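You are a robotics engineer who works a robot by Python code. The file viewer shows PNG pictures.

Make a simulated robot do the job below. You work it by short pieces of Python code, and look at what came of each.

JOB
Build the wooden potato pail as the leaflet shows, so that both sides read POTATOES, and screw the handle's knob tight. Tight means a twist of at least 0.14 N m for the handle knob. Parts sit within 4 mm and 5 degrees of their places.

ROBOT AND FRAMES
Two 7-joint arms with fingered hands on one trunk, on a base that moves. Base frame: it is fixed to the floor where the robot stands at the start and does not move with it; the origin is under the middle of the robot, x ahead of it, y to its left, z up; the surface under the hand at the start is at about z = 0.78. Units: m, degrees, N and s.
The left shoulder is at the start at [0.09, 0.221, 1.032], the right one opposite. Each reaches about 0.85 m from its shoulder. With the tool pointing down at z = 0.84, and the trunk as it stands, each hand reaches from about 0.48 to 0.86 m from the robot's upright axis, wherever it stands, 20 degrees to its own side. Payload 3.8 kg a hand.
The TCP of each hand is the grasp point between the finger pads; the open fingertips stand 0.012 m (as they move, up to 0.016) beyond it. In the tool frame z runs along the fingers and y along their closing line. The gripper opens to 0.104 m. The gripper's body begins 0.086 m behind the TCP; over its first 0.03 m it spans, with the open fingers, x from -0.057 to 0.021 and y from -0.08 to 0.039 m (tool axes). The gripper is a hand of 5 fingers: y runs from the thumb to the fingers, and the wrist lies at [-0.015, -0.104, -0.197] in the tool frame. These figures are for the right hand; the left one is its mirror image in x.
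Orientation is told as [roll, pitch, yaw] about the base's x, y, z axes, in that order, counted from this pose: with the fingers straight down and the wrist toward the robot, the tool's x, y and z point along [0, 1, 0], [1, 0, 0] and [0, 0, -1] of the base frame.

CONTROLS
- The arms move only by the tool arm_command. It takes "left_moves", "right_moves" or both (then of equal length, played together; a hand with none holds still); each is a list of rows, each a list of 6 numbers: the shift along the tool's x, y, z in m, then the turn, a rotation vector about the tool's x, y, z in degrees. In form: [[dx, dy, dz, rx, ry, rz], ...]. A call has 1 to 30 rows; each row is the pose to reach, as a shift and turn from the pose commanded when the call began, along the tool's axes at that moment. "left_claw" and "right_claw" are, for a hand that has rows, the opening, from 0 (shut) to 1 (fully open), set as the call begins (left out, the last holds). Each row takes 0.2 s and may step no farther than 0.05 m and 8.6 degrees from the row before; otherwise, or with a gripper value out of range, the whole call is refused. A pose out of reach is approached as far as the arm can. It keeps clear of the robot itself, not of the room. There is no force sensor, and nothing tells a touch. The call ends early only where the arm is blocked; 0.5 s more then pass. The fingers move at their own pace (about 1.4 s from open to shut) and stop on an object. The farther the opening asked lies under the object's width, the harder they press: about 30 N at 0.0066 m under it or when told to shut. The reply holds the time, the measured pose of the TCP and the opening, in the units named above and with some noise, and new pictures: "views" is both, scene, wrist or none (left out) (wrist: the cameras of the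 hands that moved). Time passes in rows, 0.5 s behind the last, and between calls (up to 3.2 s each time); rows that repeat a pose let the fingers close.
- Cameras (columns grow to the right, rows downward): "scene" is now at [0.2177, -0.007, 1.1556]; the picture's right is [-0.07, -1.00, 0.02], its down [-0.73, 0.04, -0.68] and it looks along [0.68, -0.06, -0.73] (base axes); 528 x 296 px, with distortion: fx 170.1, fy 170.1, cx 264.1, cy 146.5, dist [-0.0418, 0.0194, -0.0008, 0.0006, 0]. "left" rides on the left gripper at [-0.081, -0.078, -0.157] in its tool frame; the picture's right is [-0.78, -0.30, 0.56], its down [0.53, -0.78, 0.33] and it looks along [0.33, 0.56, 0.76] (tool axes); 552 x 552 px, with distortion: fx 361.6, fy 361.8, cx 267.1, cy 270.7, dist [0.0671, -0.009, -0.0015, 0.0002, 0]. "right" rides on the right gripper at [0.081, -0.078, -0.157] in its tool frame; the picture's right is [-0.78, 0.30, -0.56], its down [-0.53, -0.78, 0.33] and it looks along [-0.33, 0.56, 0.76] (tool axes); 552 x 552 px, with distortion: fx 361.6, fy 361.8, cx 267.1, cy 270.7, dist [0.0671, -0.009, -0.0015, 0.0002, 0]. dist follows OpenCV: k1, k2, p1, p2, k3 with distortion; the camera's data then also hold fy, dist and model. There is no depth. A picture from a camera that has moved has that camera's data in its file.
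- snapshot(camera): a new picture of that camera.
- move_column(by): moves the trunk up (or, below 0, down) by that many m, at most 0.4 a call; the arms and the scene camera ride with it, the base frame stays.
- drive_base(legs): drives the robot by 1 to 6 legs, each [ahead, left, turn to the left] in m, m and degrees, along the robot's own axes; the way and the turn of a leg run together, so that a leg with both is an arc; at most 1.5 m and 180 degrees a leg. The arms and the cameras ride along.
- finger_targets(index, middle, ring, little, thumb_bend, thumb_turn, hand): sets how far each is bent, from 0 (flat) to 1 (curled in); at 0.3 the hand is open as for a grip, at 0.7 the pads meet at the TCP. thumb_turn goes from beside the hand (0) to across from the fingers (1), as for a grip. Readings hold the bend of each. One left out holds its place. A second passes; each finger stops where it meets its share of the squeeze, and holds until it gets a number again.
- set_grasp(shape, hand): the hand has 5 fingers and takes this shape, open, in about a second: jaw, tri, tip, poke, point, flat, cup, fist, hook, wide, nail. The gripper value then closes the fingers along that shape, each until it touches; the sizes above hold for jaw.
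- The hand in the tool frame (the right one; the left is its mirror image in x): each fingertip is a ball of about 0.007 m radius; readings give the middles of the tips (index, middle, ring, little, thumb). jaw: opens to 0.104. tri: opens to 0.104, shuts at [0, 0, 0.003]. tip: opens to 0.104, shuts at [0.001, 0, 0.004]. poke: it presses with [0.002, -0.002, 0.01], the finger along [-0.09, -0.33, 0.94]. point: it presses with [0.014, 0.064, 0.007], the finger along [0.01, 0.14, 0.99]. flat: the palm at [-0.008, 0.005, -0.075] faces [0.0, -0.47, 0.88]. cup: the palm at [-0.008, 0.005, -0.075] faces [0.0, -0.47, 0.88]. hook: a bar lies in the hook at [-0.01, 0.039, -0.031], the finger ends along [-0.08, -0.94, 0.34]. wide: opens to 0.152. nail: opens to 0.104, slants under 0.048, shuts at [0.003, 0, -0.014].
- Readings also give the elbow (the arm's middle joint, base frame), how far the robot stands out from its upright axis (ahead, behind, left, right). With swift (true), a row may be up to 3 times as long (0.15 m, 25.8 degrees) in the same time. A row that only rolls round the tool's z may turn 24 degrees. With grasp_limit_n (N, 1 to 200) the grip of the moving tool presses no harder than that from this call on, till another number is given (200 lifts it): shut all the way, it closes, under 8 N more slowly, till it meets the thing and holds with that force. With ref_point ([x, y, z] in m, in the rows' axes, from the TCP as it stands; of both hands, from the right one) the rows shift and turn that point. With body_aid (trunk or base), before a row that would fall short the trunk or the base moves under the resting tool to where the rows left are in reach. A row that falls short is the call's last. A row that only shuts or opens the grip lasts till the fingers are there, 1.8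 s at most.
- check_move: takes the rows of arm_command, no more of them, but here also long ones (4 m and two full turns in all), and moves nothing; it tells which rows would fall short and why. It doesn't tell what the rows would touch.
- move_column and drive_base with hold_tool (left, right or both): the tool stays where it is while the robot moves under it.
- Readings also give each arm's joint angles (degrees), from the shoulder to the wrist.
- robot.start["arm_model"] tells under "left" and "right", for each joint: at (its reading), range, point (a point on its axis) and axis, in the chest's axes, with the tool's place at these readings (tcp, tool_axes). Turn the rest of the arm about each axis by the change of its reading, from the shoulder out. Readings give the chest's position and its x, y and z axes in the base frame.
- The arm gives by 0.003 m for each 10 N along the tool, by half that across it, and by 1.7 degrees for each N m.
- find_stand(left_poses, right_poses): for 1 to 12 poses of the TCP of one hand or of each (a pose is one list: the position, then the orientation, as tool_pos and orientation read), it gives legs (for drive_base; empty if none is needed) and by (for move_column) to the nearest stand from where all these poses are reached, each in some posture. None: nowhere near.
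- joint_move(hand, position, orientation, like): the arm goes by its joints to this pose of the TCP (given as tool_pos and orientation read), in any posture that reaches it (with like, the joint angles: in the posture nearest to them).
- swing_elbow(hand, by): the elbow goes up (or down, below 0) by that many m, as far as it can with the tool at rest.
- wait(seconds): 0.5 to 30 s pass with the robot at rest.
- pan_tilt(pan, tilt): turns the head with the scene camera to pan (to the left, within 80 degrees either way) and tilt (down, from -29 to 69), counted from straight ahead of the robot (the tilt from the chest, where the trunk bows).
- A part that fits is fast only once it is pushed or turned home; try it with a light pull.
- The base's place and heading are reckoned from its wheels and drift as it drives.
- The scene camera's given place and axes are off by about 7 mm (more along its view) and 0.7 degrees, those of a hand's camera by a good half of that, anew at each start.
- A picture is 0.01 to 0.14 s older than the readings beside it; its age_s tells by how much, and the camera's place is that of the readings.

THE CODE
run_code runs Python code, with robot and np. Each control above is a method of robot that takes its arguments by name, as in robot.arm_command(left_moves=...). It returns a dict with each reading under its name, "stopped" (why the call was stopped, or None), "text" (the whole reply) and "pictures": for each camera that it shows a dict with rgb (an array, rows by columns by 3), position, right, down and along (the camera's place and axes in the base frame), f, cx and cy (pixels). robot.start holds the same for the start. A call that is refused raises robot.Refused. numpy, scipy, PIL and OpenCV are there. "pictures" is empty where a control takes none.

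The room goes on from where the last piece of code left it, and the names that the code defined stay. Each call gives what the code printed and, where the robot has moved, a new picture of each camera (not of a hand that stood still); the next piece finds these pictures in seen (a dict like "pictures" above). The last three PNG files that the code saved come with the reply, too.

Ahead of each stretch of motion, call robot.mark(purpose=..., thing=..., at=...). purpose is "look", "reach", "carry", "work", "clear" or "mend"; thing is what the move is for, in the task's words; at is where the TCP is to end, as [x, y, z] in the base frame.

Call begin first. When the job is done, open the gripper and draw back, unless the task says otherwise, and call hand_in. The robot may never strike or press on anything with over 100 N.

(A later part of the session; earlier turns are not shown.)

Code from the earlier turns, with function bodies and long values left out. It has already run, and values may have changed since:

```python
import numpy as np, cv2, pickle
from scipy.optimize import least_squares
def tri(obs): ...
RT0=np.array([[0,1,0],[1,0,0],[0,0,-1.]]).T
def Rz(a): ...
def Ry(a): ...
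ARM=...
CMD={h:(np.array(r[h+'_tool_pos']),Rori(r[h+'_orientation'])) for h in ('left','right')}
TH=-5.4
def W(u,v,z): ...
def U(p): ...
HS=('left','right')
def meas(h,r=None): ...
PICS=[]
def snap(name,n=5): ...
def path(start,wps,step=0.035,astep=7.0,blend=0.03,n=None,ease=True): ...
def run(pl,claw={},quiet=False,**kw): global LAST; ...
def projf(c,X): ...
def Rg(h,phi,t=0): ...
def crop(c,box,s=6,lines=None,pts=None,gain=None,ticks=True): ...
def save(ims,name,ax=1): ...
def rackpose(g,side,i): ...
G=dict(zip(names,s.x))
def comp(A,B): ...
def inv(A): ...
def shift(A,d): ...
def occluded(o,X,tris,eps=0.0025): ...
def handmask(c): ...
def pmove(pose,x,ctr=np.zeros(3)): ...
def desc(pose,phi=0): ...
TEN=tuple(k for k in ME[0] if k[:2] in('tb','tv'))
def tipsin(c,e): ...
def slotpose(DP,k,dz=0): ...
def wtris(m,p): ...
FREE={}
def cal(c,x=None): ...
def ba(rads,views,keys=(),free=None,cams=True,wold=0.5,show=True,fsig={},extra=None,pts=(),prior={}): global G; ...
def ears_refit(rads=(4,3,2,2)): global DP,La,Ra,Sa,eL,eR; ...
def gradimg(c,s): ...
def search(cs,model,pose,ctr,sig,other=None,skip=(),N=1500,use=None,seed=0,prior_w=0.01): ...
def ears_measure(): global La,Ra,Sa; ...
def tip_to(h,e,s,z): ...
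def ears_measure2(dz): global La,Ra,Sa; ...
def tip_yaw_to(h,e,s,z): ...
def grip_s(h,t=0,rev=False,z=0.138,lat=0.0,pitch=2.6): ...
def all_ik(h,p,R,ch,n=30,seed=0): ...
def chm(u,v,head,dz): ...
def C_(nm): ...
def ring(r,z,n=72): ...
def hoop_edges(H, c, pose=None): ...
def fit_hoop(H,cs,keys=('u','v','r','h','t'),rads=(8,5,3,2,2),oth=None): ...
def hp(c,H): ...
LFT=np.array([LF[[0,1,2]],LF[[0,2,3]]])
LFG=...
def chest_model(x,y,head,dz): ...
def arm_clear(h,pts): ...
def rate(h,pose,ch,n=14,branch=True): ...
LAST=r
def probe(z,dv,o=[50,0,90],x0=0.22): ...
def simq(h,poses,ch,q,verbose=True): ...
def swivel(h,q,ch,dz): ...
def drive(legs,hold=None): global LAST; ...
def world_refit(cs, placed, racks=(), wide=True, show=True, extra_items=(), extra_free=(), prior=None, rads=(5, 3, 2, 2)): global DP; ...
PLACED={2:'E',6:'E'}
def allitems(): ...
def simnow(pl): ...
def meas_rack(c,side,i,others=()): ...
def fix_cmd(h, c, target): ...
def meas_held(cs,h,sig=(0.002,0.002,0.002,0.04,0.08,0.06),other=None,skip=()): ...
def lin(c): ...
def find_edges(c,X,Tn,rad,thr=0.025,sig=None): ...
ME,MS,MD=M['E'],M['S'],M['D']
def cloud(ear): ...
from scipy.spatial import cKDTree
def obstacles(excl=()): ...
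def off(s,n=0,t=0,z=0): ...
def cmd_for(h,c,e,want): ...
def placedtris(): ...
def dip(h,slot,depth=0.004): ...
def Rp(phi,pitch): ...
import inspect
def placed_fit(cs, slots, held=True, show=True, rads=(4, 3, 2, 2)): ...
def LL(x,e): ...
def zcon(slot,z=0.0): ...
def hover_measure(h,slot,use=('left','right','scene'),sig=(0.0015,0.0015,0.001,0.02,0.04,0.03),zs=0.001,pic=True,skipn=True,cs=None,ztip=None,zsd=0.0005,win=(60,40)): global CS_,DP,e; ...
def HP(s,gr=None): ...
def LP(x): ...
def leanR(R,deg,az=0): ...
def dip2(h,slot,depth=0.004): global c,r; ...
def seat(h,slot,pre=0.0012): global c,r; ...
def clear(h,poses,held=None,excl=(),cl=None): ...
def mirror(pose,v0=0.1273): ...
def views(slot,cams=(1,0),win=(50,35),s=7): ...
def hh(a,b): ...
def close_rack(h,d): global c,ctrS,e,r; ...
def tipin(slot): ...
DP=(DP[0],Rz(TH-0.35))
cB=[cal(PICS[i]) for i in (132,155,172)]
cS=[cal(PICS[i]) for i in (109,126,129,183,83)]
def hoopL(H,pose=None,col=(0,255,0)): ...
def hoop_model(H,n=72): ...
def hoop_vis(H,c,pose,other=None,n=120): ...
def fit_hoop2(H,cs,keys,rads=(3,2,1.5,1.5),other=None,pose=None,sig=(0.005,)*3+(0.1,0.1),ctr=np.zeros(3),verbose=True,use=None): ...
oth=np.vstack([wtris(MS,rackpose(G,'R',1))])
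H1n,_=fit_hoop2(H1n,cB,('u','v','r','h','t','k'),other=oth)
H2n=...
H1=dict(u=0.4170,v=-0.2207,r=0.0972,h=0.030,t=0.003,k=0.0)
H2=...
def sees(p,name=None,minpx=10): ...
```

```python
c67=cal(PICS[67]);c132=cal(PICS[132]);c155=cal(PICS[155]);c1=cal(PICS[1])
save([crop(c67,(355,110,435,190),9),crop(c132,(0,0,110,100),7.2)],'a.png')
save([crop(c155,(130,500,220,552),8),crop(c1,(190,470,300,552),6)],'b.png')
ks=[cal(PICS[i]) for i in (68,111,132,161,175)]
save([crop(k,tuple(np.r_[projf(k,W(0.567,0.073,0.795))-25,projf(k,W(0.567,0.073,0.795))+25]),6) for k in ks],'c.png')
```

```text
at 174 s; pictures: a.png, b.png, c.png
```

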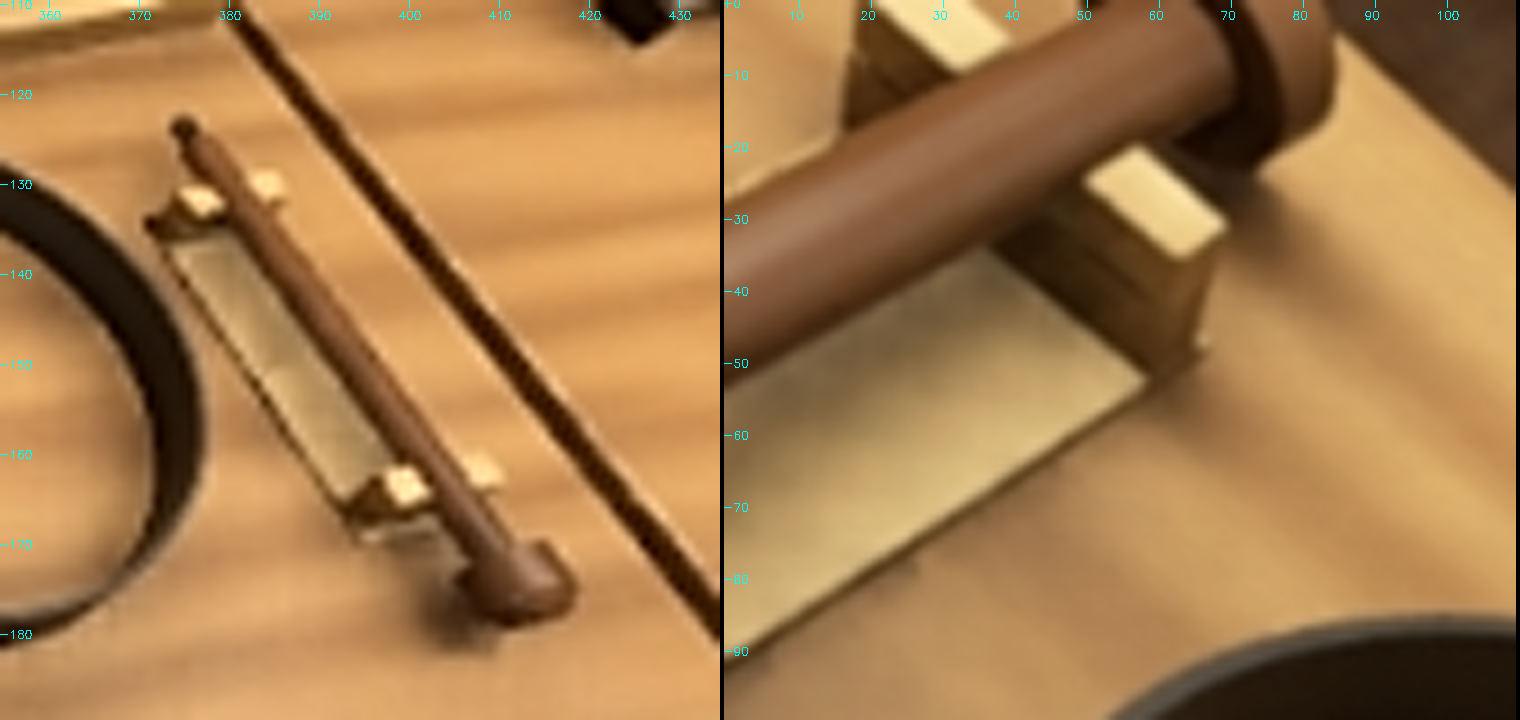

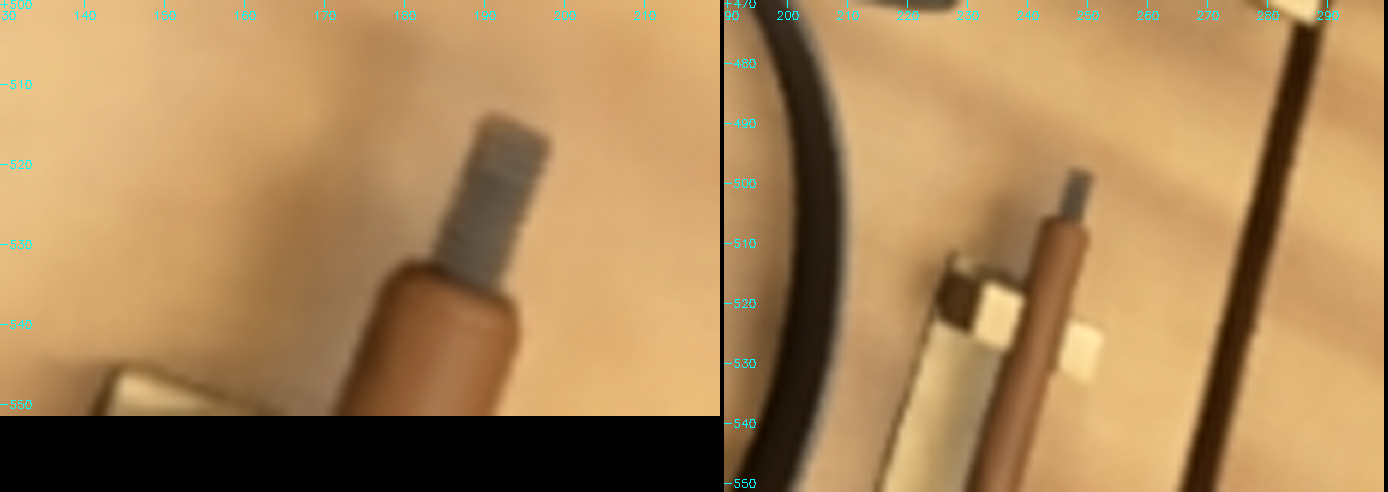

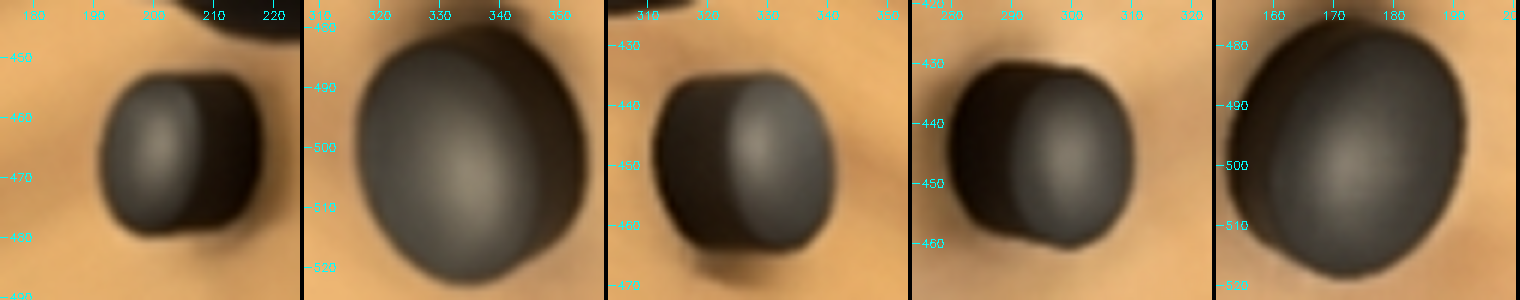

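```python
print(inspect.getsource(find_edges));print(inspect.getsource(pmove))
def rev_pts(segs,pose,cam,dens=0.002):
    # candidate outline points of cones (s0,r0,s1,r1) along the pose's z, in the part's frame
    o,R=pose;cl_=R.T@(np.array(cam)-o);X=[];T=[];I=[];a=np.linspace(0,2*np.pi,36,endpoint=False);N=np.c_[np.cos(a),np.sin(a),0*a];tg=np.c_[-np.sin(a),np.cos(a),0*a]
    a0=np.arctan2(cl_[1],cl_[0]);D=np.hypot(*cl_[:2])
    for i,(s0,r0,s1,r1,m) in enumerate(segs):
        for s,r in ((s0,r0),(s1,r1)):X.append(N*r+[0,0,s]);T.append(tg);I+=[i]*36
        kq=(r1-r0)/(s1-s0);ca=np.clip((r0+kq*(cl_[2]-s0))/max(D,1e-6),-1,1)
        for sg in (-1,1):
            an=a0+sg*np.arccos(ca);n=np.array([np.cos(an),np.sin(an),0]);f=(np.arange(m)+0.5)/m
            X.append(n*(r0+(r1-r0)*f)[:,None]+np.outer(s0+(s1-s0)*f,[0,0,1]));t=n*(r1-r0)+[0,0,s1-s0];T.append(np.tile(t/np.linalg.norm(t),(m,1)));I+=[i]*m
    return np.vstack(X)@R.T+o,np.vstack(T)@R.T,np.array(I)
def rev_sil(segs,pose,c):
    X,T,I=rev_pts(segs,pose,c['position']);uv=projf(c,X).astype(np.float32);ok=np.ones(len(X),bool)
    for i in range(len(segs)):
        hull=cv2.convexHull(uv[I==i]);ok&=np.array([cv2.pointPolygonTest(hull,(float(a),float(b)),True)<0.12 for a,b in uv])
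    ok&=(X-c['position'])@c['along']>0.55*np.linalg.norm(X-c['position'],axis=1)
    return X,T,ok
def fit_rev(segf,P,keys,pose,cs,sig=(0.004,0.004,0.004,0.05,0.05),ctr=np.zeros(3),rads=(5,3,2,2),other=None,hide=None,verbose=True,thr=0.04,extra=None,mask=True):
    nk=len(keys);sg=np.r_[[0.003]*nk,sig];y=np.zeros(len(sg))
    def un(y):
        x=y*sg;g=dict(P);g.update({k:P[k]+v for k,v in zip(keys,x)});return g,pmove(pose,np.r_[x[nk:],0],ctr)
    for rad in rads:
        g,po=un(y);ob=[]
        for c in cs:
            X,T,ok=rev_sil(segf(g),po,c);q,n,o2,w=find_edges(c,X,T,rad if c['name']!='scene' else max(1.2,rad/2),thr)
            qi=np.clip(np.nan_to_num(q),0,[c['rgb'].shape[1]-1,c['rgb'].shape[0]-1]).astype(int);ok=ok&o2
            if mask:ok&=~handmask(c)[qi[:,1],qi[:,0]]
            if other is not None:ok&=~occluded(np.array(c['position']),X,other,0.001)
            if hide is not None:ok&=~hide(c,X)
            ob.append((q,n,ok,w))
        def f(y):
            g,po=un(y);out=[]
            for c,(q,n,ok,w) in zip(cs,ob):
                d=((projf(c,rev_pts(segf(g),po,c['position'])[0])-q)*n).sum(1)[ok];s=max(rad/4,0.5);out.append((0.25 if c['name']=='scene' else 0.6)*w[ok]*np.sign(d)*np.sqrt(np.log1p((d/s)**2)))
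            return np.concatenate(out+[y]+([extra(g,po)] if extra else []))
        s=least_squares(f,y);y=s.x
    g,po=un(y)
    if verbose:print({k:round(float(g[k]),4) for k in keys},'o',U(po[0]).round(4),'axis',U(po[1][:,2]).round(4),'sd',(np.sqrt(np.diag(np.linalg.inv(s.jac.T@s.jac)))*sg*1e3).round(1),[int(o[2].sum()) for o in ob])
    return g,po
def revP(segs,pose,c): X,T,ok=rev_sil(segs,pose,c);return [(np.array([x-0.0006*t,x+0.0006*t]),(0,255,0)) for x,t in zip(X[ok],T[ok])]
def axpose(p,d):
    z=np.array(d,float);z/=np.linalg.norm(z);x=np.cross([0,0,1.] if abs(z[2])<0.9 else [0,1.,0],z);x/=np.linalg.norm(x);return np.array(p,float),np.c_[x,np.cross(z,x),z]
def rodseg(g): return [(-g['hl'],g['hr'],0,g['hr'],5),(0,g['r'],g['L']-0.0015,g['r'],45),(g['L']-0.0015,g['r'],g['L'],g['r']-0.0015,1),(g['L'],g['tr'],g['L']+g['tl'],g['tr'],8)]
def knobseg(g): return [(0,g['r'],g['h'],g['r'],8),(g['h'],g['r'],g['h']+g['d'],g['r']*0.45,2)]
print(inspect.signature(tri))
pt=tri([c155,c1,c67],[(194,515.5),(248.7,498),(374.8,123.3)]) if True else None
print(pt)
```

```text
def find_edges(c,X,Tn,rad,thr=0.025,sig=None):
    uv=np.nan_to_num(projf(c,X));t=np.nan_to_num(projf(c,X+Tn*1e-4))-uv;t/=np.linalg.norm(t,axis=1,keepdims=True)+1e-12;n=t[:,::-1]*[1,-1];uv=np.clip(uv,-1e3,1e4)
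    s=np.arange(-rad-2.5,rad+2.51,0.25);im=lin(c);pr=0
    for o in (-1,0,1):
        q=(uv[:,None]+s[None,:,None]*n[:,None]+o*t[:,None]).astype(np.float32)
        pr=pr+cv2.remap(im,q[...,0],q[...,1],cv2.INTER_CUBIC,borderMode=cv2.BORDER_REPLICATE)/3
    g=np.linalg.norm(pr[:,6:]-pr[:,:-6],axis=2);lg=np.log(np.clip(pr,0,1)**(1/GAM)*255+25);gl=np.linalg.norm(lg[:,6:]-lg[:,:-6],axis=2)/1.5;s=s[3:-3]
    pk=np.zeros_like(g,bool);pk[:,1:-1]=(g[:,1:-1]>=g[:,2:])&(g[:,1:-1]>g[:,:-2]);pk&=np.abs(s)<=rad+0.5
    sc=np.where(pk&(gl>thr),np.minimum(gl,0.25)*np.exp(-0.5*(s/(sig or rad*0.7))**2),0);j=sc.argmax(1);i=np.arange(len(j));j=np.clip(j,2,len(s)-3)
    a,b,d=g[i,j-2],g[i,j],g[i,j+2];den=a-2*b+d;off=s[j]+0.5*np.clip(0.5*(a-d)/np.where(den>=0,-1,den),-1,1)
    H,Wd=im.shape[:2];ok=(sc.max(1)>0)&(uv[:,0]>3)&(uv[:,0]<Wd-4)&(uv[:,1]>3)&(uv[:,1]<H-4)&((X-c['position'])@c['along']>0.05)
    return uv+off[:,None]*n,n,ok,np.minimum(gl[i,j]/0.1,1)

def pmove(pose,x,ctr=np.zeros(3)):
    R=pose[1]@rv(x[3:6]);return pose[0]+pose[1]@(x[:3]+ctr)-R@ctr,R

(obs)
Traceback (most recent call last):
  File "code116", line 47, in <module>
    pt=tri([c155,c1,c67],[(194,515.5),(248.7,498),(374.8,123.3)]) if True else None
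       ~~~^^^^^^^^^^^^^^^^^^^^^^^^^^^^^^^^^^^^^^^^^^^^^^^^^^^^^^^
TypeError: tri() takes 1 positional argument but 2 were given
at 174 s; pictures: none, as the robot has not moved
```

```python
def ray(c,uv):
    s=least_squares(lambda x:projf(c,c['position']+c['along']+x[0]*c['right']+x[1]*c['down'])-uv,[0,0]);d=c['along']+s.x[0]*c['right']+s.x[1]*c['down'];return d/np.linalg.norm(d)
def tri2(obs):
    A=0;b=0
    for c,uv in obs:d=ray(c,np.array(uv));M=np.eye(3)-np.outer(d,d);A=A+M;b=b+M@c['position']
    return np.linalg.solve(A,b)
pt=tri2(list(zip([c155,c1,c67],[(194,515.5),(248.7,498),(374.8,123.3)])));ph=tri2([(c132,(64,4)),(c67,(410.5,173))])
print(U(pt),U(ph),np.linalg.norm(pt-ph))
ROD=dict(hl=0.014,hr=0.014,r=0.007,L=np.linalg.norm(pt-ph)-0.016,tr=0.0035,tl=0.016)
ROD,RP=fit_rev(rodseg,ROD,list(ROD),axpose(ph,pt-ph),[c132,c155,c1,c67],rads=(5,3,2,2))
KN=dict(r=0.016,h=0.022,d=0.002)
KN,KP=fit_rev(knobseg,KN,list(KN),(W(0.567,0.073,0.78),np.eye(3)),ks,sig=(0.003,0.003,0.0002,0.001,0.001))
save([crop(c67,(355,110,435,190),6,revP(rodseg(ROD),RP,c67)),crop(c132,(0,0,110,100),4.8,revP(rodseg(ROD),RP,c132)),crop(c155,(160,492,220,552),8,revP(rodseg(ROD),RP,c155))],'a.png')
save([crop(k,tuple(np.r_[projf(k,W(0.567,0.073,0.795))-25,projf(k,W(0.567,0.073,0.795))+25]),6,revP(knobseg(KN),KP,k)) for k in ks],'c.png')
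for h_ in HS: print(h_,{k:(np.round(v,3).tolist() if hasattr(v,'shape') else v) for k,v in ARM[h_].items()})
```

```text
[ 0.491  -0.3752  0.8027] [ 0.3019 -0.3744  0.8032] 0.18916089492870358
{'hl': 0.0134, 'hr': 0.0141, 'r': 0.0068, 'L': 0.1756, 'tr': 0.0036, 'tl': 0.0116} o [ 0.3043 -0.3745  0.8034] axis [0.9999 0.0033 0.0109] sd [1.3 0.4 0.2 1.3 0.1 0.2 0.6 1.  1.3 9.1 4.9] [37, 61, 139, 201]
{'r': 0.0138, 'h': 0.0181, 'd': 0.002} o [0.5674 0.0741 0.78  ] axis [ 0. -0.  1.] sd [0.1 0.3 3.  0.1 0.1 0.2 1.  1. ] [75, 74, 49, 52, 74]
left {'at': [115.25, 51.91, -47.5, 120.31, 84.39, -115.17, 60.77], 'pt': [[0.04, 0.152, 0.0], [0.04, 0.221, 0.0], [0.088, 0.29, 0.023], [0.21, 0.438, 0.102], [0.219, 0.368, 0.186], [0.202, 0.192, 0.322], [0.246, 0.192, 0.289]], 'ax': [[0.0, -1.0, 0.0], [-0.427, 0.0, 0.904], [-0.558, -0.787, -0.263], [0.796, -0.417, -0.44], [0.077, 0.79, -0.608], [-0.52, -0.488, -0.7], [-0.803, -0.0, 0.596]], 'tcp': [0.358, 0.177, 0.162], 'R': [[-0.0, 0.959, 0.282], [1.0, 0.0, 0.0], [0.0, 0.282, -0.959]], 'rng': [[-66.0, 170.0], [-23.0, 147.0], [-147.0, 147.0], [2.0, 144.0], [-164.0, 164.0], [-115.0, 115.0], [-172.0, 172.0]]}
right {'at': [104.72, 50.44, -42.11, 121.19, 76.73, -115.17, 57.66], 'pt': [[0.04, -0.152, 0.0], [0.04, -0.221, 0.0], [0.094, -0.289, 0.014], [0.229, -0.434, 0.073], [0.244, -0.366, 0.157], [0.232, -0.196, 0.3], [0.276, -0.196, 0.268]], 'ax': [[0.0, -1.0, 0.0], [0.254, 0.0, -0.967], [0.616, -0.771, 0.162], [-0.724, -0.472, 0.503], [-0.053, 0.765, 0.642], [0.504, -0.535, 0.678], [0.803, 0.0, -0.596]], 'tcp': [0.388, -0.181, 0.141], 'R': [[0.0, 0.959, 0.282], [1.0, -0.0, 0.0], [0.0, 0.282, -0.959]], 'rng': [[-66.0, 170.0], [-23.0, 147.0], [-147.0, 147.0], [2.0, 144.0], [-164.0, 164.0], [-115.0, 115.0], [-172.0, 172.0]]}
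at 174 s; pictures: a.png, c.png
```

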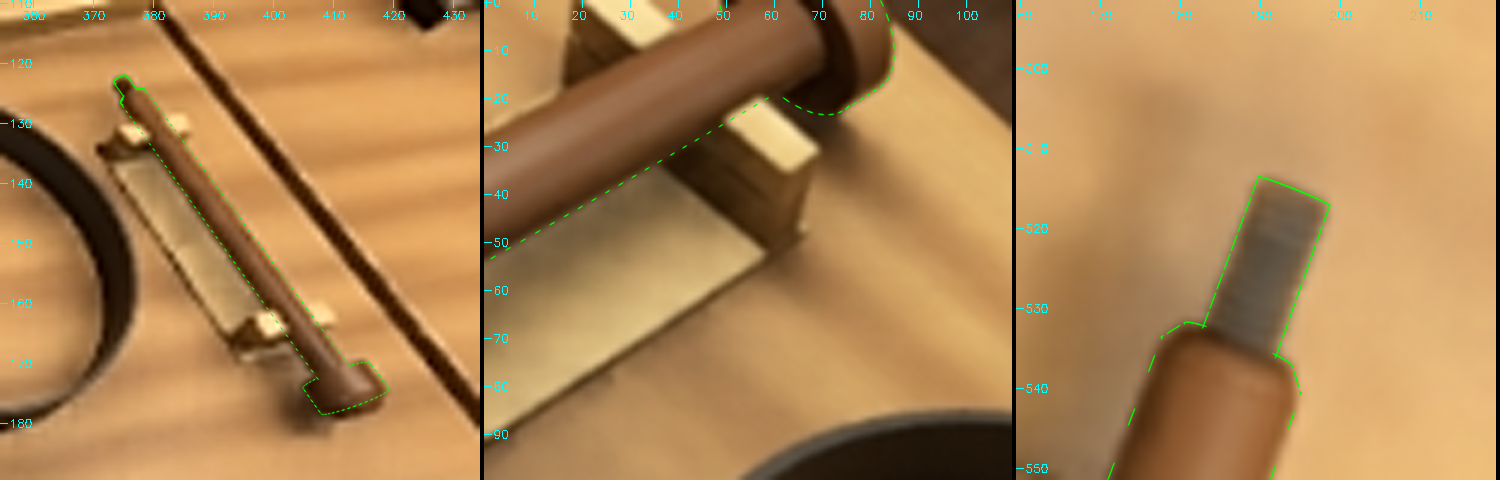

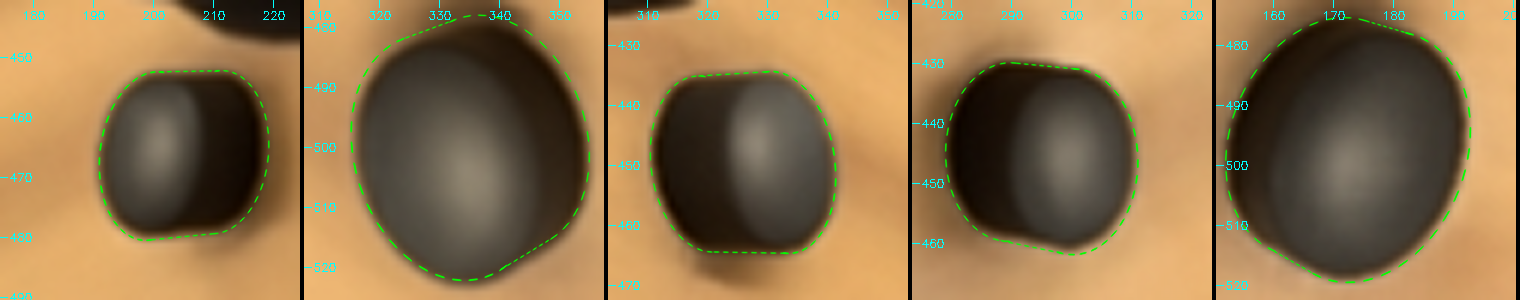

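```python
def hoopgrip(h,H,zt=0.008,pitch=-6,t=0,rev=False):
    # hand pose in the hoop's frame (pinch at -x of the hoop's centre)
    return np.array([-H['r'],0,H['h']-zt+0.004]),Ry(pitch)@(Rz(180) if rev else np.eye(3))@RT0@Ry(-t if h=='right' else t)
def hoopat(H,phi,z=0.78): return W(H['u'],H['v'],z),Rz(TH+phi)
def pailat(phi,z): return np.r_[DP[0][:2],z],Rz(TH+phi)
def Rax(h,psi):
    # tool z along the rod toward the pail, wrist toward the robot at psi=0, above at psi=90
    z=np.array([0,1.,0]) if h=='right' else np.array([0,-1.,0]);y=np.array([np.cos(np.radians(psi)),0,-np.sin(np.radians(psi))]);return Rz(TH)@np.c_[np.cross(y,z),y,z]
ST={'A':chm(0.06,0.106,20.5,0.08),'B':chm(0.09,0.106,0,0.08),'C':chm(0.06,0.106,-20,0.08),'D':chm(0.075,0.106,-10,0.08)}
for k,ch in ST.items():
    print('==',k)
    g1_=hoopgrip('right',H1);g2_=hoopgrip('left',H2,zt=0.007)
    for ph_ in (30,60,90): print(' big pick',ph_,rate('right',comp(hoopat(H1,ph_),g1_),ch))
    for ph_ in (0,20): print(' big place',ph_,rate('right',comp(pailat(ph_,1.06),g1_),ch),rate('right',comp(pailat(ph_,0.94),g1_),ch))
    for ph_ in (-30,-50,-70,-90): print(' small pick',ph_,rate('left',comp(hoopat(H2,ph_),g2_),ch))
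    for ph_ in (0,-20): print(' small place',ph_,rate('left',comp(pailat(ph_,1.06),g2_),ch),rate('left',comp(pailat(ph_,0.945),g2_),ch))
    for ph_ in (70,90,120): print(' knob pick',ph_,rate('right',(W(0.567,0.074,0.794),Rg('right',ph_)),ch))
    for ph_ in (90,-90): print(' rod pick',ph_,rate('right',(W(0.39,-0.374,0.806),Rg('right',ph_)),ch))
    for ps in (0,30,60): print(' rod ins',ps,rate('left',(W(0.7457,0.42,0.994),Rax('left',ps)),ch),rate('left',(W(0.7457,0.222,0.994),Rax('left',ps)),ch))
    print(' knob',[(ps,rate('right',(W(0.7457,0.028,0.994),Rax('right',ps)),ch)[:2]) for ps in range(-120,151,30)])
```

```text
== A
 big pick 30 (5, np.float64(0.218), [-61, -2, 68, 134, 98, -64, -63])
 big pick 60 (18, np.float64(0.218), [-48, 19, 70, 114, 101, -89, -81])
 big pick 90 (19, np.float64(0.218), [76, 122, -104, 97, 145, -71, -121])
 big place 0 (26, np.float64(0.163), [126, 49, -97, 109, 69, -89, 78]) (29, np.float64(0.078), [111, 52, -99, 115, 54, -83, 87])
 big place 20 (32, np.float64(0.163), [118, 62, -87, 112, 72, -78, 52]) (26, np.float64(0.077), [98, 65, -84, 118, 56, -69, 58])
 small pick -30 (54, np.float64(0.047), [85, 31, -93, 67, 99, -35, -24])
 small pick -50 (27, np.float64(0.049), [87, 15, -95, 29, 133, -56, -74])
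 small pick -70 no 0.055
 small pick -90 no 0.113
 small place 0 (19, np.float64(0.147), [117, -4, -89, 69, 71, -71, 57]) (21, np.float64(0.058), [103, -2, -91, 75, 56, -67, 64])
 small place -20 (28, np.float64(0.151), [116, 5, -90, 71, 85, -59, 30]) (26, np.float64(0.082), [121, 3, -114, 76, 89, -37, 41])
 knob pick 70 (29, np.float64(0.053), [41, 69, -48, 115, 75, -49, -12])
 knob pick 90 (37, np.float64(0.076), [48, 66, -52, 107, 93, -56, -42])
 knob pick 120 (45, np.float64(0.09), [68, 60, -72, 94, 110, -70, -76])
 rod pick 90 (21, np.float64(0.218), [75, 126, -104, 94, 141, -73, -124])
 rod pick -90 (8, np.float64(0.213), [23, 133, -75, 136, 51, -53, 153])
 rod ins 0 no 0.050 no 0.004
 rod ins 30 no 0.047 no 0.001
 rod ins 60 no 0.069 no 0.025
 knob [(-120, 'no'), (-90, (11, np.float64(0.044))), (-60, (28, np.float64(0.148))), (-30, (32, np.float64(0.181))), (0, (54, np.float64(0.129))), (30, (32, np.float64(0.18))), (60, (48, np.float64(0.163))), (90, (27, np.float64(0.172))), (120, (17, np.float64(0.121))), (150, 'no')]
== B
 big pick 30 (6, np.float64(0.264), [63, 133, -102, 138, 149, -15, -88])
 big pick 60 (27, np.float64(0.264), [88, 120, -107, 117, 132, -52, -89])
 big pick 90 (28, np.float64(0.264), [76, 98, -92, 98, 136, -73, -108])
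 big place 0 (37, np.float64(0.188), [133, 20, -104, 95, 79, -74, 78]) (38, np.float64(0.08), [111, 23, -98, 101, 57, -77, 84])
 big place 20 (40, np.float64(0.163), [112, 33, -81, 99, 71, -75, 49]) (39, np.float64(0.069), [94, 35, -80, 105, 54, -71, 53])
 small pick -30 (46, np.float64(0.062), [50, 69, -54, 98, 78, -38, -8])
 small pick -50 (58, np.float64(0.1), [57, 62, -56, 79, 106, -51, -52])
 small pick -70 (41, np.float64(0.067), [68, 46, -56, 48, 111, -74, -82])
 small pick -90 no 0.031
 small place 0 (35, np.float64(0.175), [135, 27, -109, 100, 79, -70, 76]) (39, np.float64(0.064), [109, 30, -98, 105, 55, -76, 81])
 small place -20 (41, np.float64(0.091), [109, 39, -79, 102, 71, -74, 46]) (33, np.float64(0.087), [123, 39, -114, 108, 67, -49, 61])
 knob pick 70 (40, np.float64(0.053), [63, 42, -68, 104, 73, -56, -16])
 knob pick 90 (49, np.float64(0.073), [64, 37, -66, 95, 87, -64, -44])
 knob pick 120 (45, np.float64(0.082), [87, 30, -95, 80, 119, -68, -81])
 rod pick 90 (31, np.float64(0.264), [66, 103, -84, 95, 133, -74, -113])
 rod pick -90 (11, np.float64(0.213), [30, 108, -54, 133, 50, -80, 137])
 rod ins 0 (27, np.float64(0.064), [56, 44, -25, 48, 137, -67, 1]) (16, np.float64(0.035), [90, 51, -101, 77, -148, -32, -38])
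 rod ins 30 (37, np.float64(0.087), [64, 49, -37, 51, 127, -69, 36]) (15, np.float64(0.038), [84, 52, -83, 79, 149, -31, 41])
 rod ins 60 (30, np.float64(0.071), [87, 46, -69, 35, 134, -83, 58]) (23, np.float64(0.052), [95, 47, -91, 70, 141, -51, 76])
 knob [(-120, 'no'), (-90, 'no'), (-60, (26, np.float64(0.066))), (-30, (31, np.float64(0.181))), (0, (43, np.float64(0.167))), (30, (46, np.float64(0.176))), (60, (39, np.float64(0.186))), (90, (32, np.float64(0.162))), (120, 'no'), (150, 'no')]
== C
 big pick 30 (16, np.float64(0.322), [33, 98, -53, 128, 101, -22, -33])
 big pick 60 (41, np.float64(0.356), [35, 77, -40, 103, 116, -61, -73])
 big pick 90 (34, np.float64(0.355), [83, 59, -90, 76, 129, -81, -102])
 big place 0 (13, np.float64(0.17), [123, -10, -94, 64, 78, -69, 60]) (15, np.float64(0.063), [104, -8, -91, 71, 56, -70, 66])
 big place 20 (23, np.float64(0.168), [119, 0, -91, 68, 86, -59, 34]) (25, np.float64(0.065), [102, 2, -89, 75, 66, -57, 40])
 small pick -30 (37, np.float64(0.057), [95, 101, -110, 104, 94, -23, -12])
 small pick -50 (28, np.float64(0.095), [94, 93, -109, 85, 136, -38, -67])
 small pick -70 (39, np.float64(0.08), [38, 74, -36, 59, 125, -68, -85])
 small pick -90 no 0.011
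 small place 0 (29, np.float64(0.098), [127, 56, -98, 112, 68, -86, 75]) (26, np.float64(0.052), [111, 59, -100, 118, 53, -80, 83])
 small place -20 (30, np.float64(0.103), [127, 68, -98, 114, 75, -72, 48]) (25, np.float64(0.066), [118, 71, -108, 119, 60, -60, 57])
 knob pick 70 (33, np.float64(0.036), [86, 10, -94, 74, 99, -47, -34])
 knob pick 90 (26, np.float64(0.045), [84, 3, -90, 60, 110, -61, -63])
 knob pick 120 (6, np.float64(0.003), [85, -17, -90, 24, 117, -86, -103])
 rod pick 90 (34, np.float64(0.356), [92, 64, -100, 76, 128, -81, -106])
 rod pick -90 (21, np.float64(0.213), [112, 61, -126, 114, 55, -88, 130])
 rod ins 0 (8, np.float64(0.106), [79, 83, -95, 57, -156, -64, -25]) (19, np.float64(0.036), [81, 80, -93, 87, -145, -33, -42])
 rod ins 30 (37, np.float64(0.075), [22, 65, 9, 59, 127, -71, 37]) (16, np.float64(0.076), [116, -4, 123, 89, -46, -99, -11])
 rod ins 60 (29, np.float64(0.062), [48, 70, -19, 49, 122, -86, 63]) (22, np.float64(0.057), [90, 78, -87, 82, 142, -49, 75])
 knob [(-120, 'no'), (-90, 'no'), (-60, 'no'), (-30, 'no'), (0, (15, np.float64(0.101))), (30, (20, np.float64(0.113))), (60, 'no'), (90, 'no'), (120, 'no'), (150, 'no')]
== D
 big pick 30 (9, np.float64(0.311), [41, 117, -74, 135, 143, -10, -73])
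 big pick 60 (29, np.float64(0.311), [66, 100, -84, 112, 135, -49, -86])
 big pick 90 (35, np.float64(0.311), [72, 79, -80, 89, 129, -77, -102])
 big place 0 (29, np.float64(0.167), [122, 6, -92, 81, 72, -76, 68]) (31, np.float64(0.066), [105, 8, -92, 87, 55, -75, 75])
 big place 20 (40, np.float64(0.165), [115, 17, -85, 85, 76, -67, 43]) (42, np.float64(0.073), [104, 19, -91, 91, 62, -60, 51])
 small pick -30 (42, np.float64(0.061), [37, 85, -49, 102, 86, -28, -7])
 small pick -50 (48, np.float64(0.101), [44, 77, -49, 83, 116, -45, -56])
 small pick -70 (43, np.float64(0.075), [56, 60, -45, 56, 113, -72, -81])
 small pick -90 no 0.019
 small place 0 (38, np.float64(0.143), [132, 41, -106, 106, 74, -77, 77]) (32, np.float64(0.06), [110, 44, -99, 112, 54, -78, 83])
 small place -20 (36, np.float64(0.104), [117, 54, -88, 108, 74, -72, 48]) (30, np.float64(0.08), [122, 54, -112, 114, 63, -55, 61])
 knob pick 70 (50, np.float64(0.047), [76, 27, -83, 90, 83, -51, -23])
 knob pick 90 (44, np.float64(0.063), [72, 21, -74, 80, 92, -65, -51])
 knob pick 120 (34, np.float64(0.057), [86, 11, -92, 60, 118, -75, -88])
 rod pick 90 (36, np.float64(0.311), [84, 84, -94, 88, 127, -79, -106])
 rod pick -90 (19, np.float64(0.213), [82, 84, -95, 125, 45, -95, 126])
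 rod ins 0 (41, np.float64(0.025), [41, 43, 10, 54, 117, -74, 8]) (21, np.float64(0.038), [91, 65, -104, 83, -143, -32, -43])
 rod ins 30 (34, np.float64(0.09), [48, 61, -23, 57, 130, -68, 36]) (19, np.float64(0.04), [72, 66, -70, 85, 145, -31, 44])
 rod ins 60 (33, np.float64(0.077), [75, 62, -54, 45, 130, -82, 61]) (22, np.float64(0.058), [94, 62, -91, 77, 142, -49, 76])
 knob [(-120, 'no'), (-90, 'no'), (-60, 'no'), (-30, (29, np.float64(0.142))), (0, (37, np.float64(0.139))), (30, (41, np.float64(0.159))), (60, (40, np.float64(0.155))), (90, 'no'), (120, 'no'), (150, 'no')]
at 174 s; pictures: none, as the robot has not moved
```

```python
seen_=[]
for c_ in PICS:
    rd=c_['read']
    if 'robot x, y, heading' in rd:
        b=rd['robot x, y, heading'];k=(tuple(U([b[0],b[1],0])[:2].round(3).tolist()),round(b[2]-TH),round(rd['chest position'][2],2))
        if k not in seen_:seen_.append(k)
print(seen_)
for st in ((0.088,0.106,0,0.08),(0.088,0.14,0,0.08),(0.082,0.14,6,0.08),(0.088,0.14,0,0.03),(0.088,0.14,0,0.0),(0.088,0.14,0,-0.04)):
    ch=chm(*st);print(st,U(ch[0]).round(3))
    print(' knob',[(ps,rate('right',(W(0.7457,0.028,0.994),Rax('right',ps)),ch)[:2]) for ps in (-105,-90,-75,-60,90,105,120,135)])
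    print(' left',[(ps,rate('left',(W(0.7457,0.42,0.994),Rax('left',ps)),ch)[:2],rate('left',(W(0.7457,0.222,0.994),Rax('left',ps)),ch)[:2]) for ps in (30,60,90)])
```

```text
[((0.07, 0.099), 0, 1.24), ((0.07, 0.099), 0, 1.13), ((0.061, 0.109), -20, 1.14), ((0.06, 0.109), -20, 1.14), ((0.06, 0.106), 20, 1.14), ((0.06, 0.106), 20, 1.13)]
(0.088, 0.106, 0, 0.08) [0.106 0.106 1.132]
 knob [(-105, 'no'), (-90, 'no'), (-75, 'no'), (-60, (26, np.float64(0.066))), (90, (32, np.float64(0.16))), (105, (23, np.float64(0.109))), (120, 'no'), (135, 'no')]
 left [(30, (37, np.float64(0.085)), (15, np.float64(0.037))), (60, (31, np.float64(0.068)), (22, np.float64(0.051))), (90, 'no', (16, np.float64(0.034)))]
(0.088, 0.14, 0, 0.08) [0.106 0.14  1.132]
 knob [(-105, 'no'), (-90, 'no'), (-75, 'no'), (-60, (24, np.float64(0.091))), (90, (32, np.float64(0.137))), (105, (19, np.float64(0.08))), (120, 'no'), (135, 'no')]
 left [(30, (38, np.float64(0.117)), (39, np.float64(0.045))), (60, (30, np.float64(0.109)), (31, np.float64(0.06))), (90, 'no', (19, np.float64(0.045)))]
(0.082, 0.14, 6, 0.08) [0.1   0.142 1.132]
 knob [(-105, 'no'), (-90, 'no'), (-75, 'no'), (-60, (25, np.float64(0.116))), (90, (31, np.float64(0.152))), (105, (23, np.float64(0.113))), (120, 'no'), (135, 'no')]
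 left [(30, (43, np.float64(0.095)), (42, np.float64(0.032))), (60, (21, np.float64(0.069)), (33, np.float64(0.042))), (90, 'no', (13, np.float64(0.019)))]
(0.088, 0.14, 0, 0.03) [0.127 0.14  1.078]
 knob [(-105, 'no'), (-90, 'no'), (-75, (25, np.float64(0.101))), (-60, (26, np.float64(0.064))), (90, (32, np.float64(0.151))), (105, (21, np.float64(0.115))), (120, 'no'), (135, 'no')]
 left [(30, (40, np.float64(0.118)), (42, np.float64(0.059))), (60, (29, np.float64(0.121)), (33, np.float64(0.064))), (90, (11, np.float64(0.032)), (21, np.float64(0.045)))]
(0.088, 0.14, 0, 0.0) [0.141 0.14  1.044]
 knob [(-105, 'no'), (-90, (22, np.float64(0.055))), (-75, (24, np.float64(0.121))), (-60, (32, np.float64(0.065))), (90, (31, np.float64(0.143))), (105, (22, np.float64(0.123))), (120, (9, np.float64(0.081))), (135, 'no')]
 left [(30, (39, np.float64(0.107)), (52, np.float64(0.068))), (60, (28, np.float64(0.111)), (35, np.float64(0.068))), (90, (12, np.float64(0.056)), (24, np.float64(0.045)))]
(0.088, 0.14, 0, -0.04) [0.161 0.14  0.997]
 knob [(-105, (20, np.float64(0.05))), (-90, (24, np.float64(0.104))), (-75, (23, np.float64(0.118))), (-60, (32, np.float64(0.064))), (90, (27, np.float64(0.125))), (105, (22, np.float64(0.113))), (120, (10, np.float64(0.094))), (135, 'no')]
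 left [(30, (38, np.float64(0.083)), (46, np.float64(0.072))), (60, (33, np.float64(0.081)), (36, np.float64(0.066))), (90, (11, np.float64(0.055)), (27, np.float64(0.04)))]
at 174 s; pictures: none, as the robot has not moved
```

```python
h='right';g=CMD[h];a0=shift(g,[0,0,0.001])
up=(W(0.645,0.105,1.02),Rg(h,12))
plr={h:[g,a0]+path(a0,[shift(g,[0,0,0.04]),up],blend=0.015)}
q=simnow(plr)[h];clear(h,plr[h],excl=(0,))
chA=chm(0.06,0.1062,20.5,0.08);chE=chm(0.08,0.14,0,0.08)
upE=comp(chE,comp(inv(chA),up));print(desc(upE))
for f in (0.25,0.5,0.75,1):
    ch=chm(0.06+0.02*f,0.1062+0.034*f,20.5*(1-f),0.08);pp=comp(ch,comp(inv(chA),up));simq(h,[pp],ch,q);clear(h,[pp])
qL=np.array(LAST['left_joint angles'])
for f in (0.25,0.5,0.75,1):qL=simq('left',[CMD['left']],chm(0.06+0.02*f,0.1062+0.034*f,20.5*(1-f),0.08),qL)
gH=hoopgrip(h,H1,zt=0.010,pitch=-10);pk=comp(hoopat(H1,50),gH);print(desc(pk))
w=[(W(0.52,-0.2,0.98),Rg(h,20)),shift(pk,Rz(TH)@[0.01,0.008,0.06]),shift(pk,[0,0,0.03]),pk]
p1=path(upE,w,blend=0.025);q2=simq(h,p1,chE,q)
HC=np.vstack([ring(H1['r'],0,120),ring(H1['r'],H1['h'],120)])
w2=[comp(x,gH) for x in (hoopat(H1,50,0.83),(W(0.55,-0.19,1.0),Rz(TH+40)),(W(0.68,-0.06,1.07),Rz(TH+25)),pailat(10,1.07))]
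p2=path(pk,w2,blend=0.03);q3=simq(h,p2,chE,q2);clear(h,p2,gH,cl=HC)
print([round(float(cKDTree(LFG).query(HC@comp(p,inv(gH))[1].T+comp(p,inv(gH))[0])[0].min()),3) for p in p2])
p3=path(p2[-1],[comp(pailat(10,0.94),gH)]);simq(h,p3,chE,q3);clear(h,p3,gH,cl=HC)
```

```text
right 7 err 0.0 q [134, 55, -115, 112, 75, -70, 67] elbow [ 0.42 -0.23  1.23] arm clr (0.098, 0) hand clr (0.106, 0) margin (28, 3, 0)
 hand mm [14, 14, 13, 23, 35, 44, 49] wall 0.162
uvz [ 0.6275 -0.066   1.02  ] rot(n,t,z) [-180.     0.    81.5]
right 1 err 0.0 q [134, 56, -115, 112, 76, -70, 67] elbow [ 0.39 -0.26  1.22] arm clr (0.143, 0) hand clr (0.138, 0) margin (32, 4, 0)
 hand mm [39] wall 0.179
right 1 err 0.0 q [134, 56, -115, 112, 76, -70, 67] elbow [ 0.36 -0.28  1.22] arm clr (0.145, 0) hand clr (0.136, 0) margin (32, 4, 0)
 hand mm [45] wall 0.182
right 1 err 0.0 q [134, 56, -115, 112, 76, -70, 67] elbow [ 0.33 -0.29  1.22] arm clr (0.147, 0) hand clr (0.13, 0) margin (32, 4, 0)
 hand mm [76] wall 0.188
right 1 err 0.0 q [134, 56, -115, 112, 76, -70, 67] elbow [ 0.3  -0.31  1.22] arm clr (0.151, 0) hand clr (0.126, 0) margin (32, 4, 0)
 hand mm [117] wall 0.199
left 1 err 0.0001 q [127, 38, -109, 75, 124, -59, -74] elbow [0.23 0.56 1.23] arm clr (0.191, 0) hand clr (0.128, 0) margin (38, 3, 0)
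left 1 err 0.0001 q [131, 47, -111, 83, 120, -58, -69] elbow [0.24 0.58 1.23] arm clr (0.194, 0) hand clr (0.128, 0) margin (36, 3, 0)
left 1 err 0.0001 q [135, 56, -114, 90, 116, -59, -64] elbow [0.25 0.6  1.22] arm clr (0.195, 0) hand clr (0.128, 0) margin (33, 3, 0)
left 1 err 0.0001 q [140, 65, -116, 97, 112, -61, -60] elbow [0.26 0.61 1.21] arm clr (0.194, 0) hand clr (0.128, 0) margin (30, 1, 0)
uvz [ 0.3545 -0.2952  0.804 ] rot(n,t,z) [170.   0. 140.]
right 15 err 0.0001 q [134, 141, -126, 115, 106, -75, -74] elbow [-0.03 -0.28  0.99] arm clr (0.15, 0) hand clr (0.102, 2) margin (6, 2, 13)
right 22 err 0.0 q [137, 32, -109, 103, 78, -62, 67] elbow [ 0.35 -0.21  1.28] arm clr (0.184, 18) hand clr (0.13, 16) margin (6, 2, 0)
 hand mm [444, 442, 429, 412, 396, 381, 368, 352, 329, 302, 274, 248, 222, 197, 173, 149, 128, 112, 99, 96, 97, 100] wall 0.184
 part mm [287, 284, 270, 254, 239, 224, 209, 196, 172, 144, 116, 90, 66, 49, 42, 42, 53, 66, 56, 42, 41, 43]
[0.126, 0.12, 0.117, 0.113, 0.111, 0.109, 0.106, 0.104, 0.1, 0.098, 0.1, 0.106, 0.117, 0.132, 0.143, 0.152, 0.162, 0.171, 0.181, 0.19, 0.197, 0.2]
right 6 err 0.0 q [127, 31, -118, 109, 59, -55, 83] elbow [ 0.38 -0.21  1.23] arm clr (0.074, 5) hand clr (0.074, 5) margin (29, 3, 5)
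 hand mm [90, 76, 57, 32, 11, 2] wall 0.184
 part mm [29, 13, 12, 10, 9, 9]
at 174 s; pictures: none, as the robot has not moved
```

```python
robot.mark(purpose='clear',thing='short stave TATO',at=[float(x) for x in up[0]])
r=run({h:plr[h][:2]},claw={h:0.22})
c=snap(h);tp=tipsin(c,slotpose(DP,0));print((tp*1e3).round(1).tolist())
if tp[:2,0].min()>0.0195 and tp[2,0]<-0.0065:
    r=run({h:plr[h][2:]})
    cs=[snap('left',6),snap('right',6),snap('scene',6)];CS_8=cs
    placed_fit(cs,list(range(8)),held=False)
    x=cal(cs[1]);y=cal(cs[0]);save([crop(x,(0,100,400,552),2,LP(x)),crop(y,(120,0,420,300),2.5,LP(y))],'a.png')
    robot.mark(purpose='reach',thing='wide hoop',at=[float(x) for x in pk[0]])
    r=drive([[0.0257,0.0299,-20.5]],hold='left')
```

```text
left uvz [0.6516 0.433  1.0772] err mm [-1.5  2.1  1.3] deg [0. 0. 0.] open 0.0213 q [ 123.   29. -106.   64.  126.  -61.  -79.] elb [0.23 0.53 1.23]
right uvz [0.6641 0.1275 0.9426] err mm [-0.3 -1.1  1.8] deg [ 0.1  0.1 -0. ] open 0.0229 q [ 125.   46. -119.  106.   68.  -69.   84.] elb [ 0.45 -0.19  1.21]
[[27.1, 10.4, 133.2], [26.6, -8.2, 134.7], [-11.1, 1.1, 134.4]]
left uvz [0.6516 0.4331 1.0771] err mm [-1.5  2.2  1.2] deg [0. 0. 0.] open 0.0213 q [ 123.   29. -106.   64.  126.  -61.  -79.] elb [0.23 0.53 1.23]
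right uvz [0.6451 0.1052 1.0213] err mm [0.1 0.2 1.3] deg [ 0.  -0.1 -0.1] open 0.0229 q [ 134.   55. -115.  112.   75.  -70.   67.] elb [ 0.42 -0.23  1.23]
p0 tip in slot frame mm [  0.1  -0.6 -11.6] shoulder [ 0.1 -0.6  0.6] rot [-0.  -0.2  0.4]
p1 tip in slot frame mm [  0.4  -0.2 -11.9] shoulder [ 0.4 -0.2  0.2] rot [ 0.  -0.1  0.1]
p2 tip in slot frame mm [ -0.1  -0.6 -11.9] shoulder [-0.  -0.6  0.2] rot [-0.1  0.2  1.5]
p3 tip in slot frame mm [ -0.9   0.4 -12.6] shoulder [-1.   0.4 -0.5] rot [ 0.  -0.4 -0.3]
p4 tip in slot frame mm [ -0.1  -1.  -11.7] shoulder [-0.  -1.   0.5] rot [-0.   0.3  0.5]
p5 tip in slot frame mm [  0.2   1.4 -11.8] shoulder [0.3 1.5 0.3] rot [-0.2  0.2 -0.8]
p6 tip in slot frame mm [  0.1   0.9 -11.4] shoulder [0.1 0.8 0.8] rot [ 0.2  0.1 -0.4]
p7 tip in slot frame mm [ -0.2   1.3 -11.5] shoulder [-0.3  1.1  0.7] rot [ 1.  -0.1  1.1]
t 181.1 stopped None base uv [0.0778 0.1401] heading 0.3
left uvz [0.6489 0.4381 1.0776] err mm [-4.3  7.2  1.7] deg [-0.1 -0.3  0.6] open 0.0213 q [ 138.   66. -115.   97.  111.  -61.  -60.] elb [0.25 0.62 1.21]
right uvz [ 0.6271 -0.0616  1.0215] err mm [0. 0. 0.] deg [0. 0. 0.] open 0.0229 q [ 134.   55. -116.  112.   76.  -70.   68.] elb [ 0.3  -0.3   1.23]
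at 181 s; pictures: scene, right, left, a.png
```

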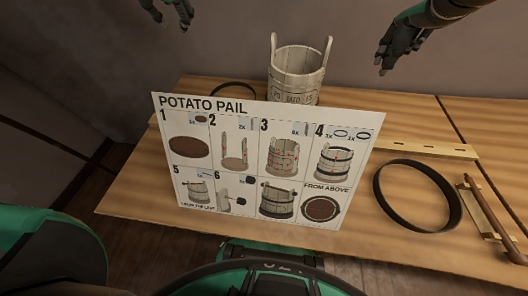

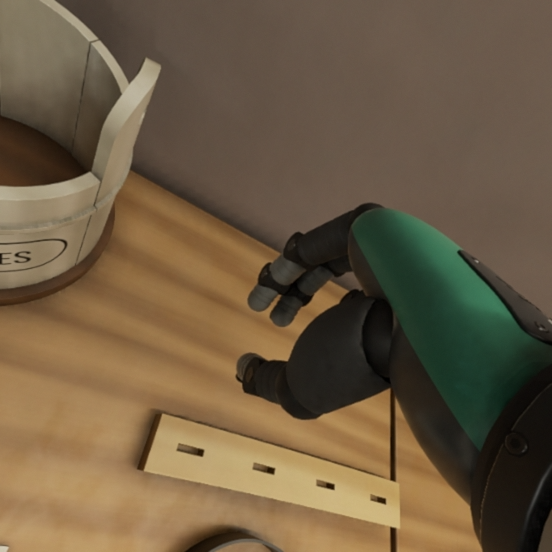

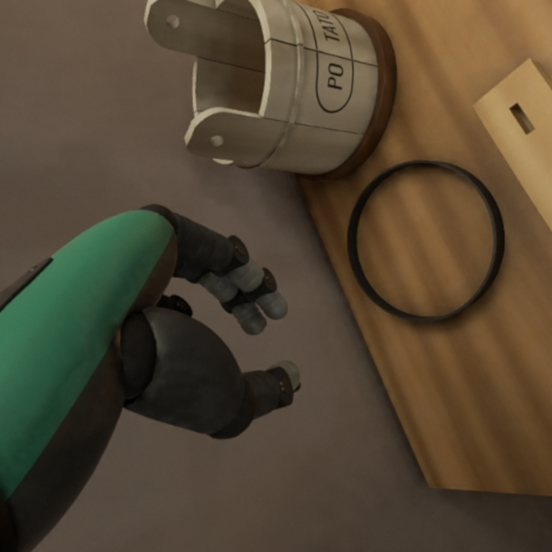

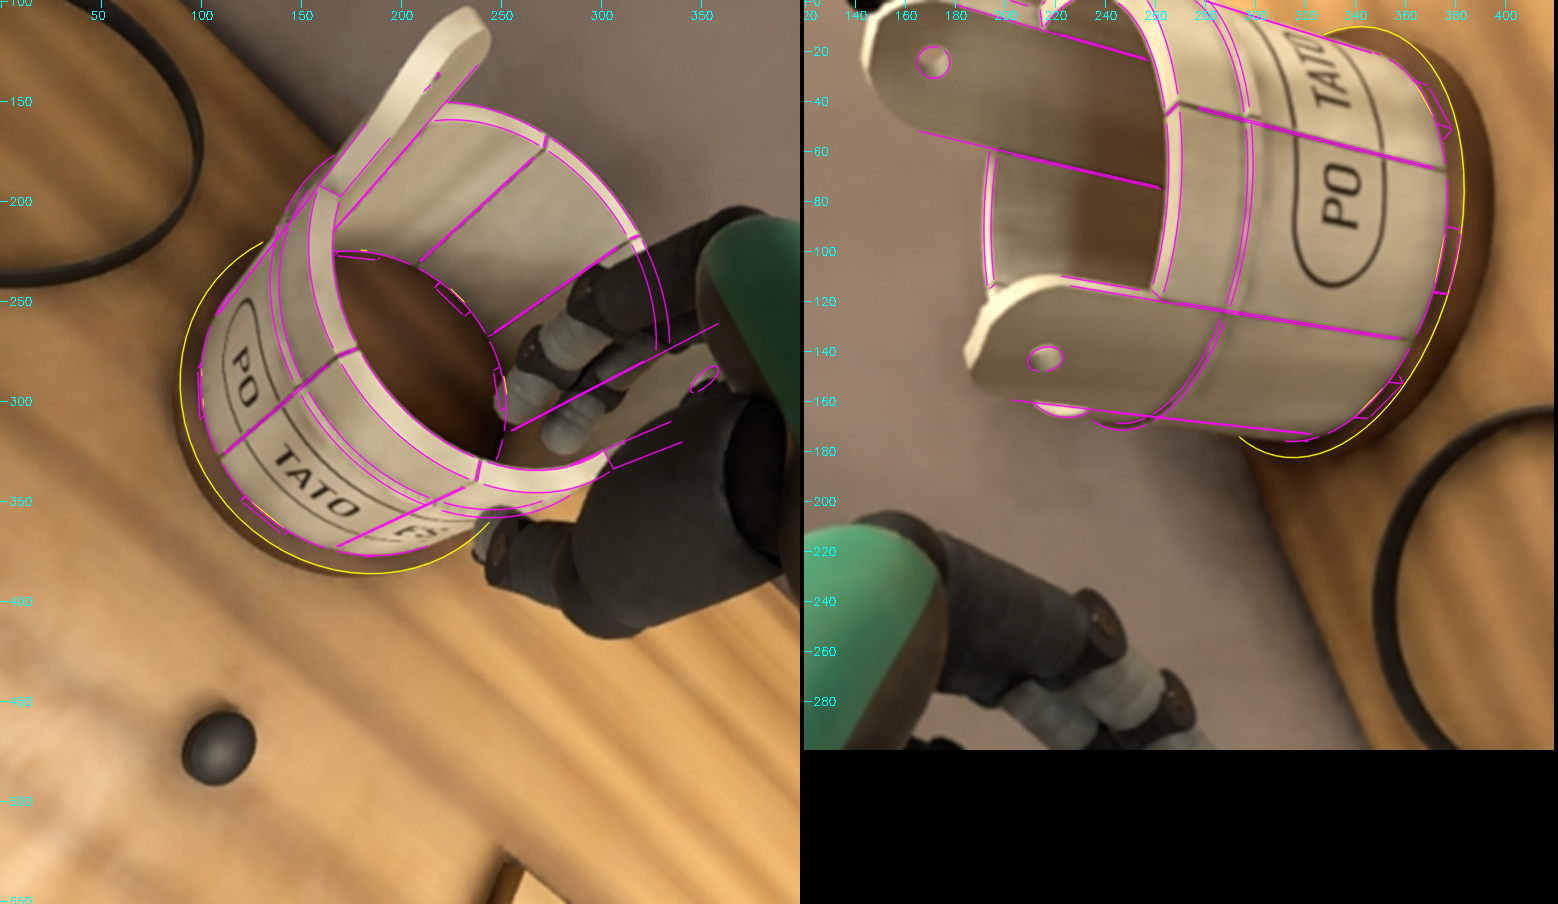

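```python
CMD['left']=(meas('left')[0]-Rz(TH)@[-0.0015,0.002,0.0012],meas('left')[1]);CMD['right']=(meas('right')[0]-[0,0,0.0013],meas('right')[1])
cs=[snap('left',6),snap('right',6),snap('scene',12)]
def pail_refit(cs,wide=True,show=True,skip=(),rads=(5,3,2,2)):
    global DP
    it=[('D','D1',tuple(k for k in MD[0] if k!='rim')+skip)]+[(m,('slot','D1',s),TEN+('hi',)+skip) for s,m in PLACED.items()]
    FREE['D1']=DP;s_=0.003 if wide else 0.0006
    ba(rads,[(x,it) for x in cs],free=['D1'],cams=False,show=show,prior={'D1':((np.r_[DP[0][:2],G['dz']],DP[1]),np.array([s_,s_,0.0002,0.0003,0.0003,0.02 if wide else 0.003]),np.zeros(3))})
    DP=FREE['D1']
print(desc(DP));pail_refit(cs)
x=cal(cs[2]);H1b=fit_hoop(H1,[x],keys=('u','v'),rads=(3,2,1.5))
save([crop(x,(160,90,390,235),6,ticks=False)],'a.png')
import glob,os;print(sorted(glob.glob('*.png')))
```

```text
uvz [0.7452 0.1276 0.8049] rot(n,t,z) [-0.  -0.  -0.2]
[('l', 190, 0.32, 0.9), ('r', 191, 0.33, 1.1), ('s', 192, 0.35, 0.5)]
D1 uvz [0.7458 0.1302 0.8047] rot(n,t,z) [-0.  -0.   0.4] sd [0.5 0.5 0.2] [0.  0.  0.1]
{'u': 0.4185, 'v': -0.218, 'r': 0.0972, 'h': 0.03, 't': 0.003, 'k': 0.0} 0.23 241
['a.png', 'b.png', 'c.png', 'l.png', 'r.png', 's.png']
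at 181 s; pictures: a.png
```

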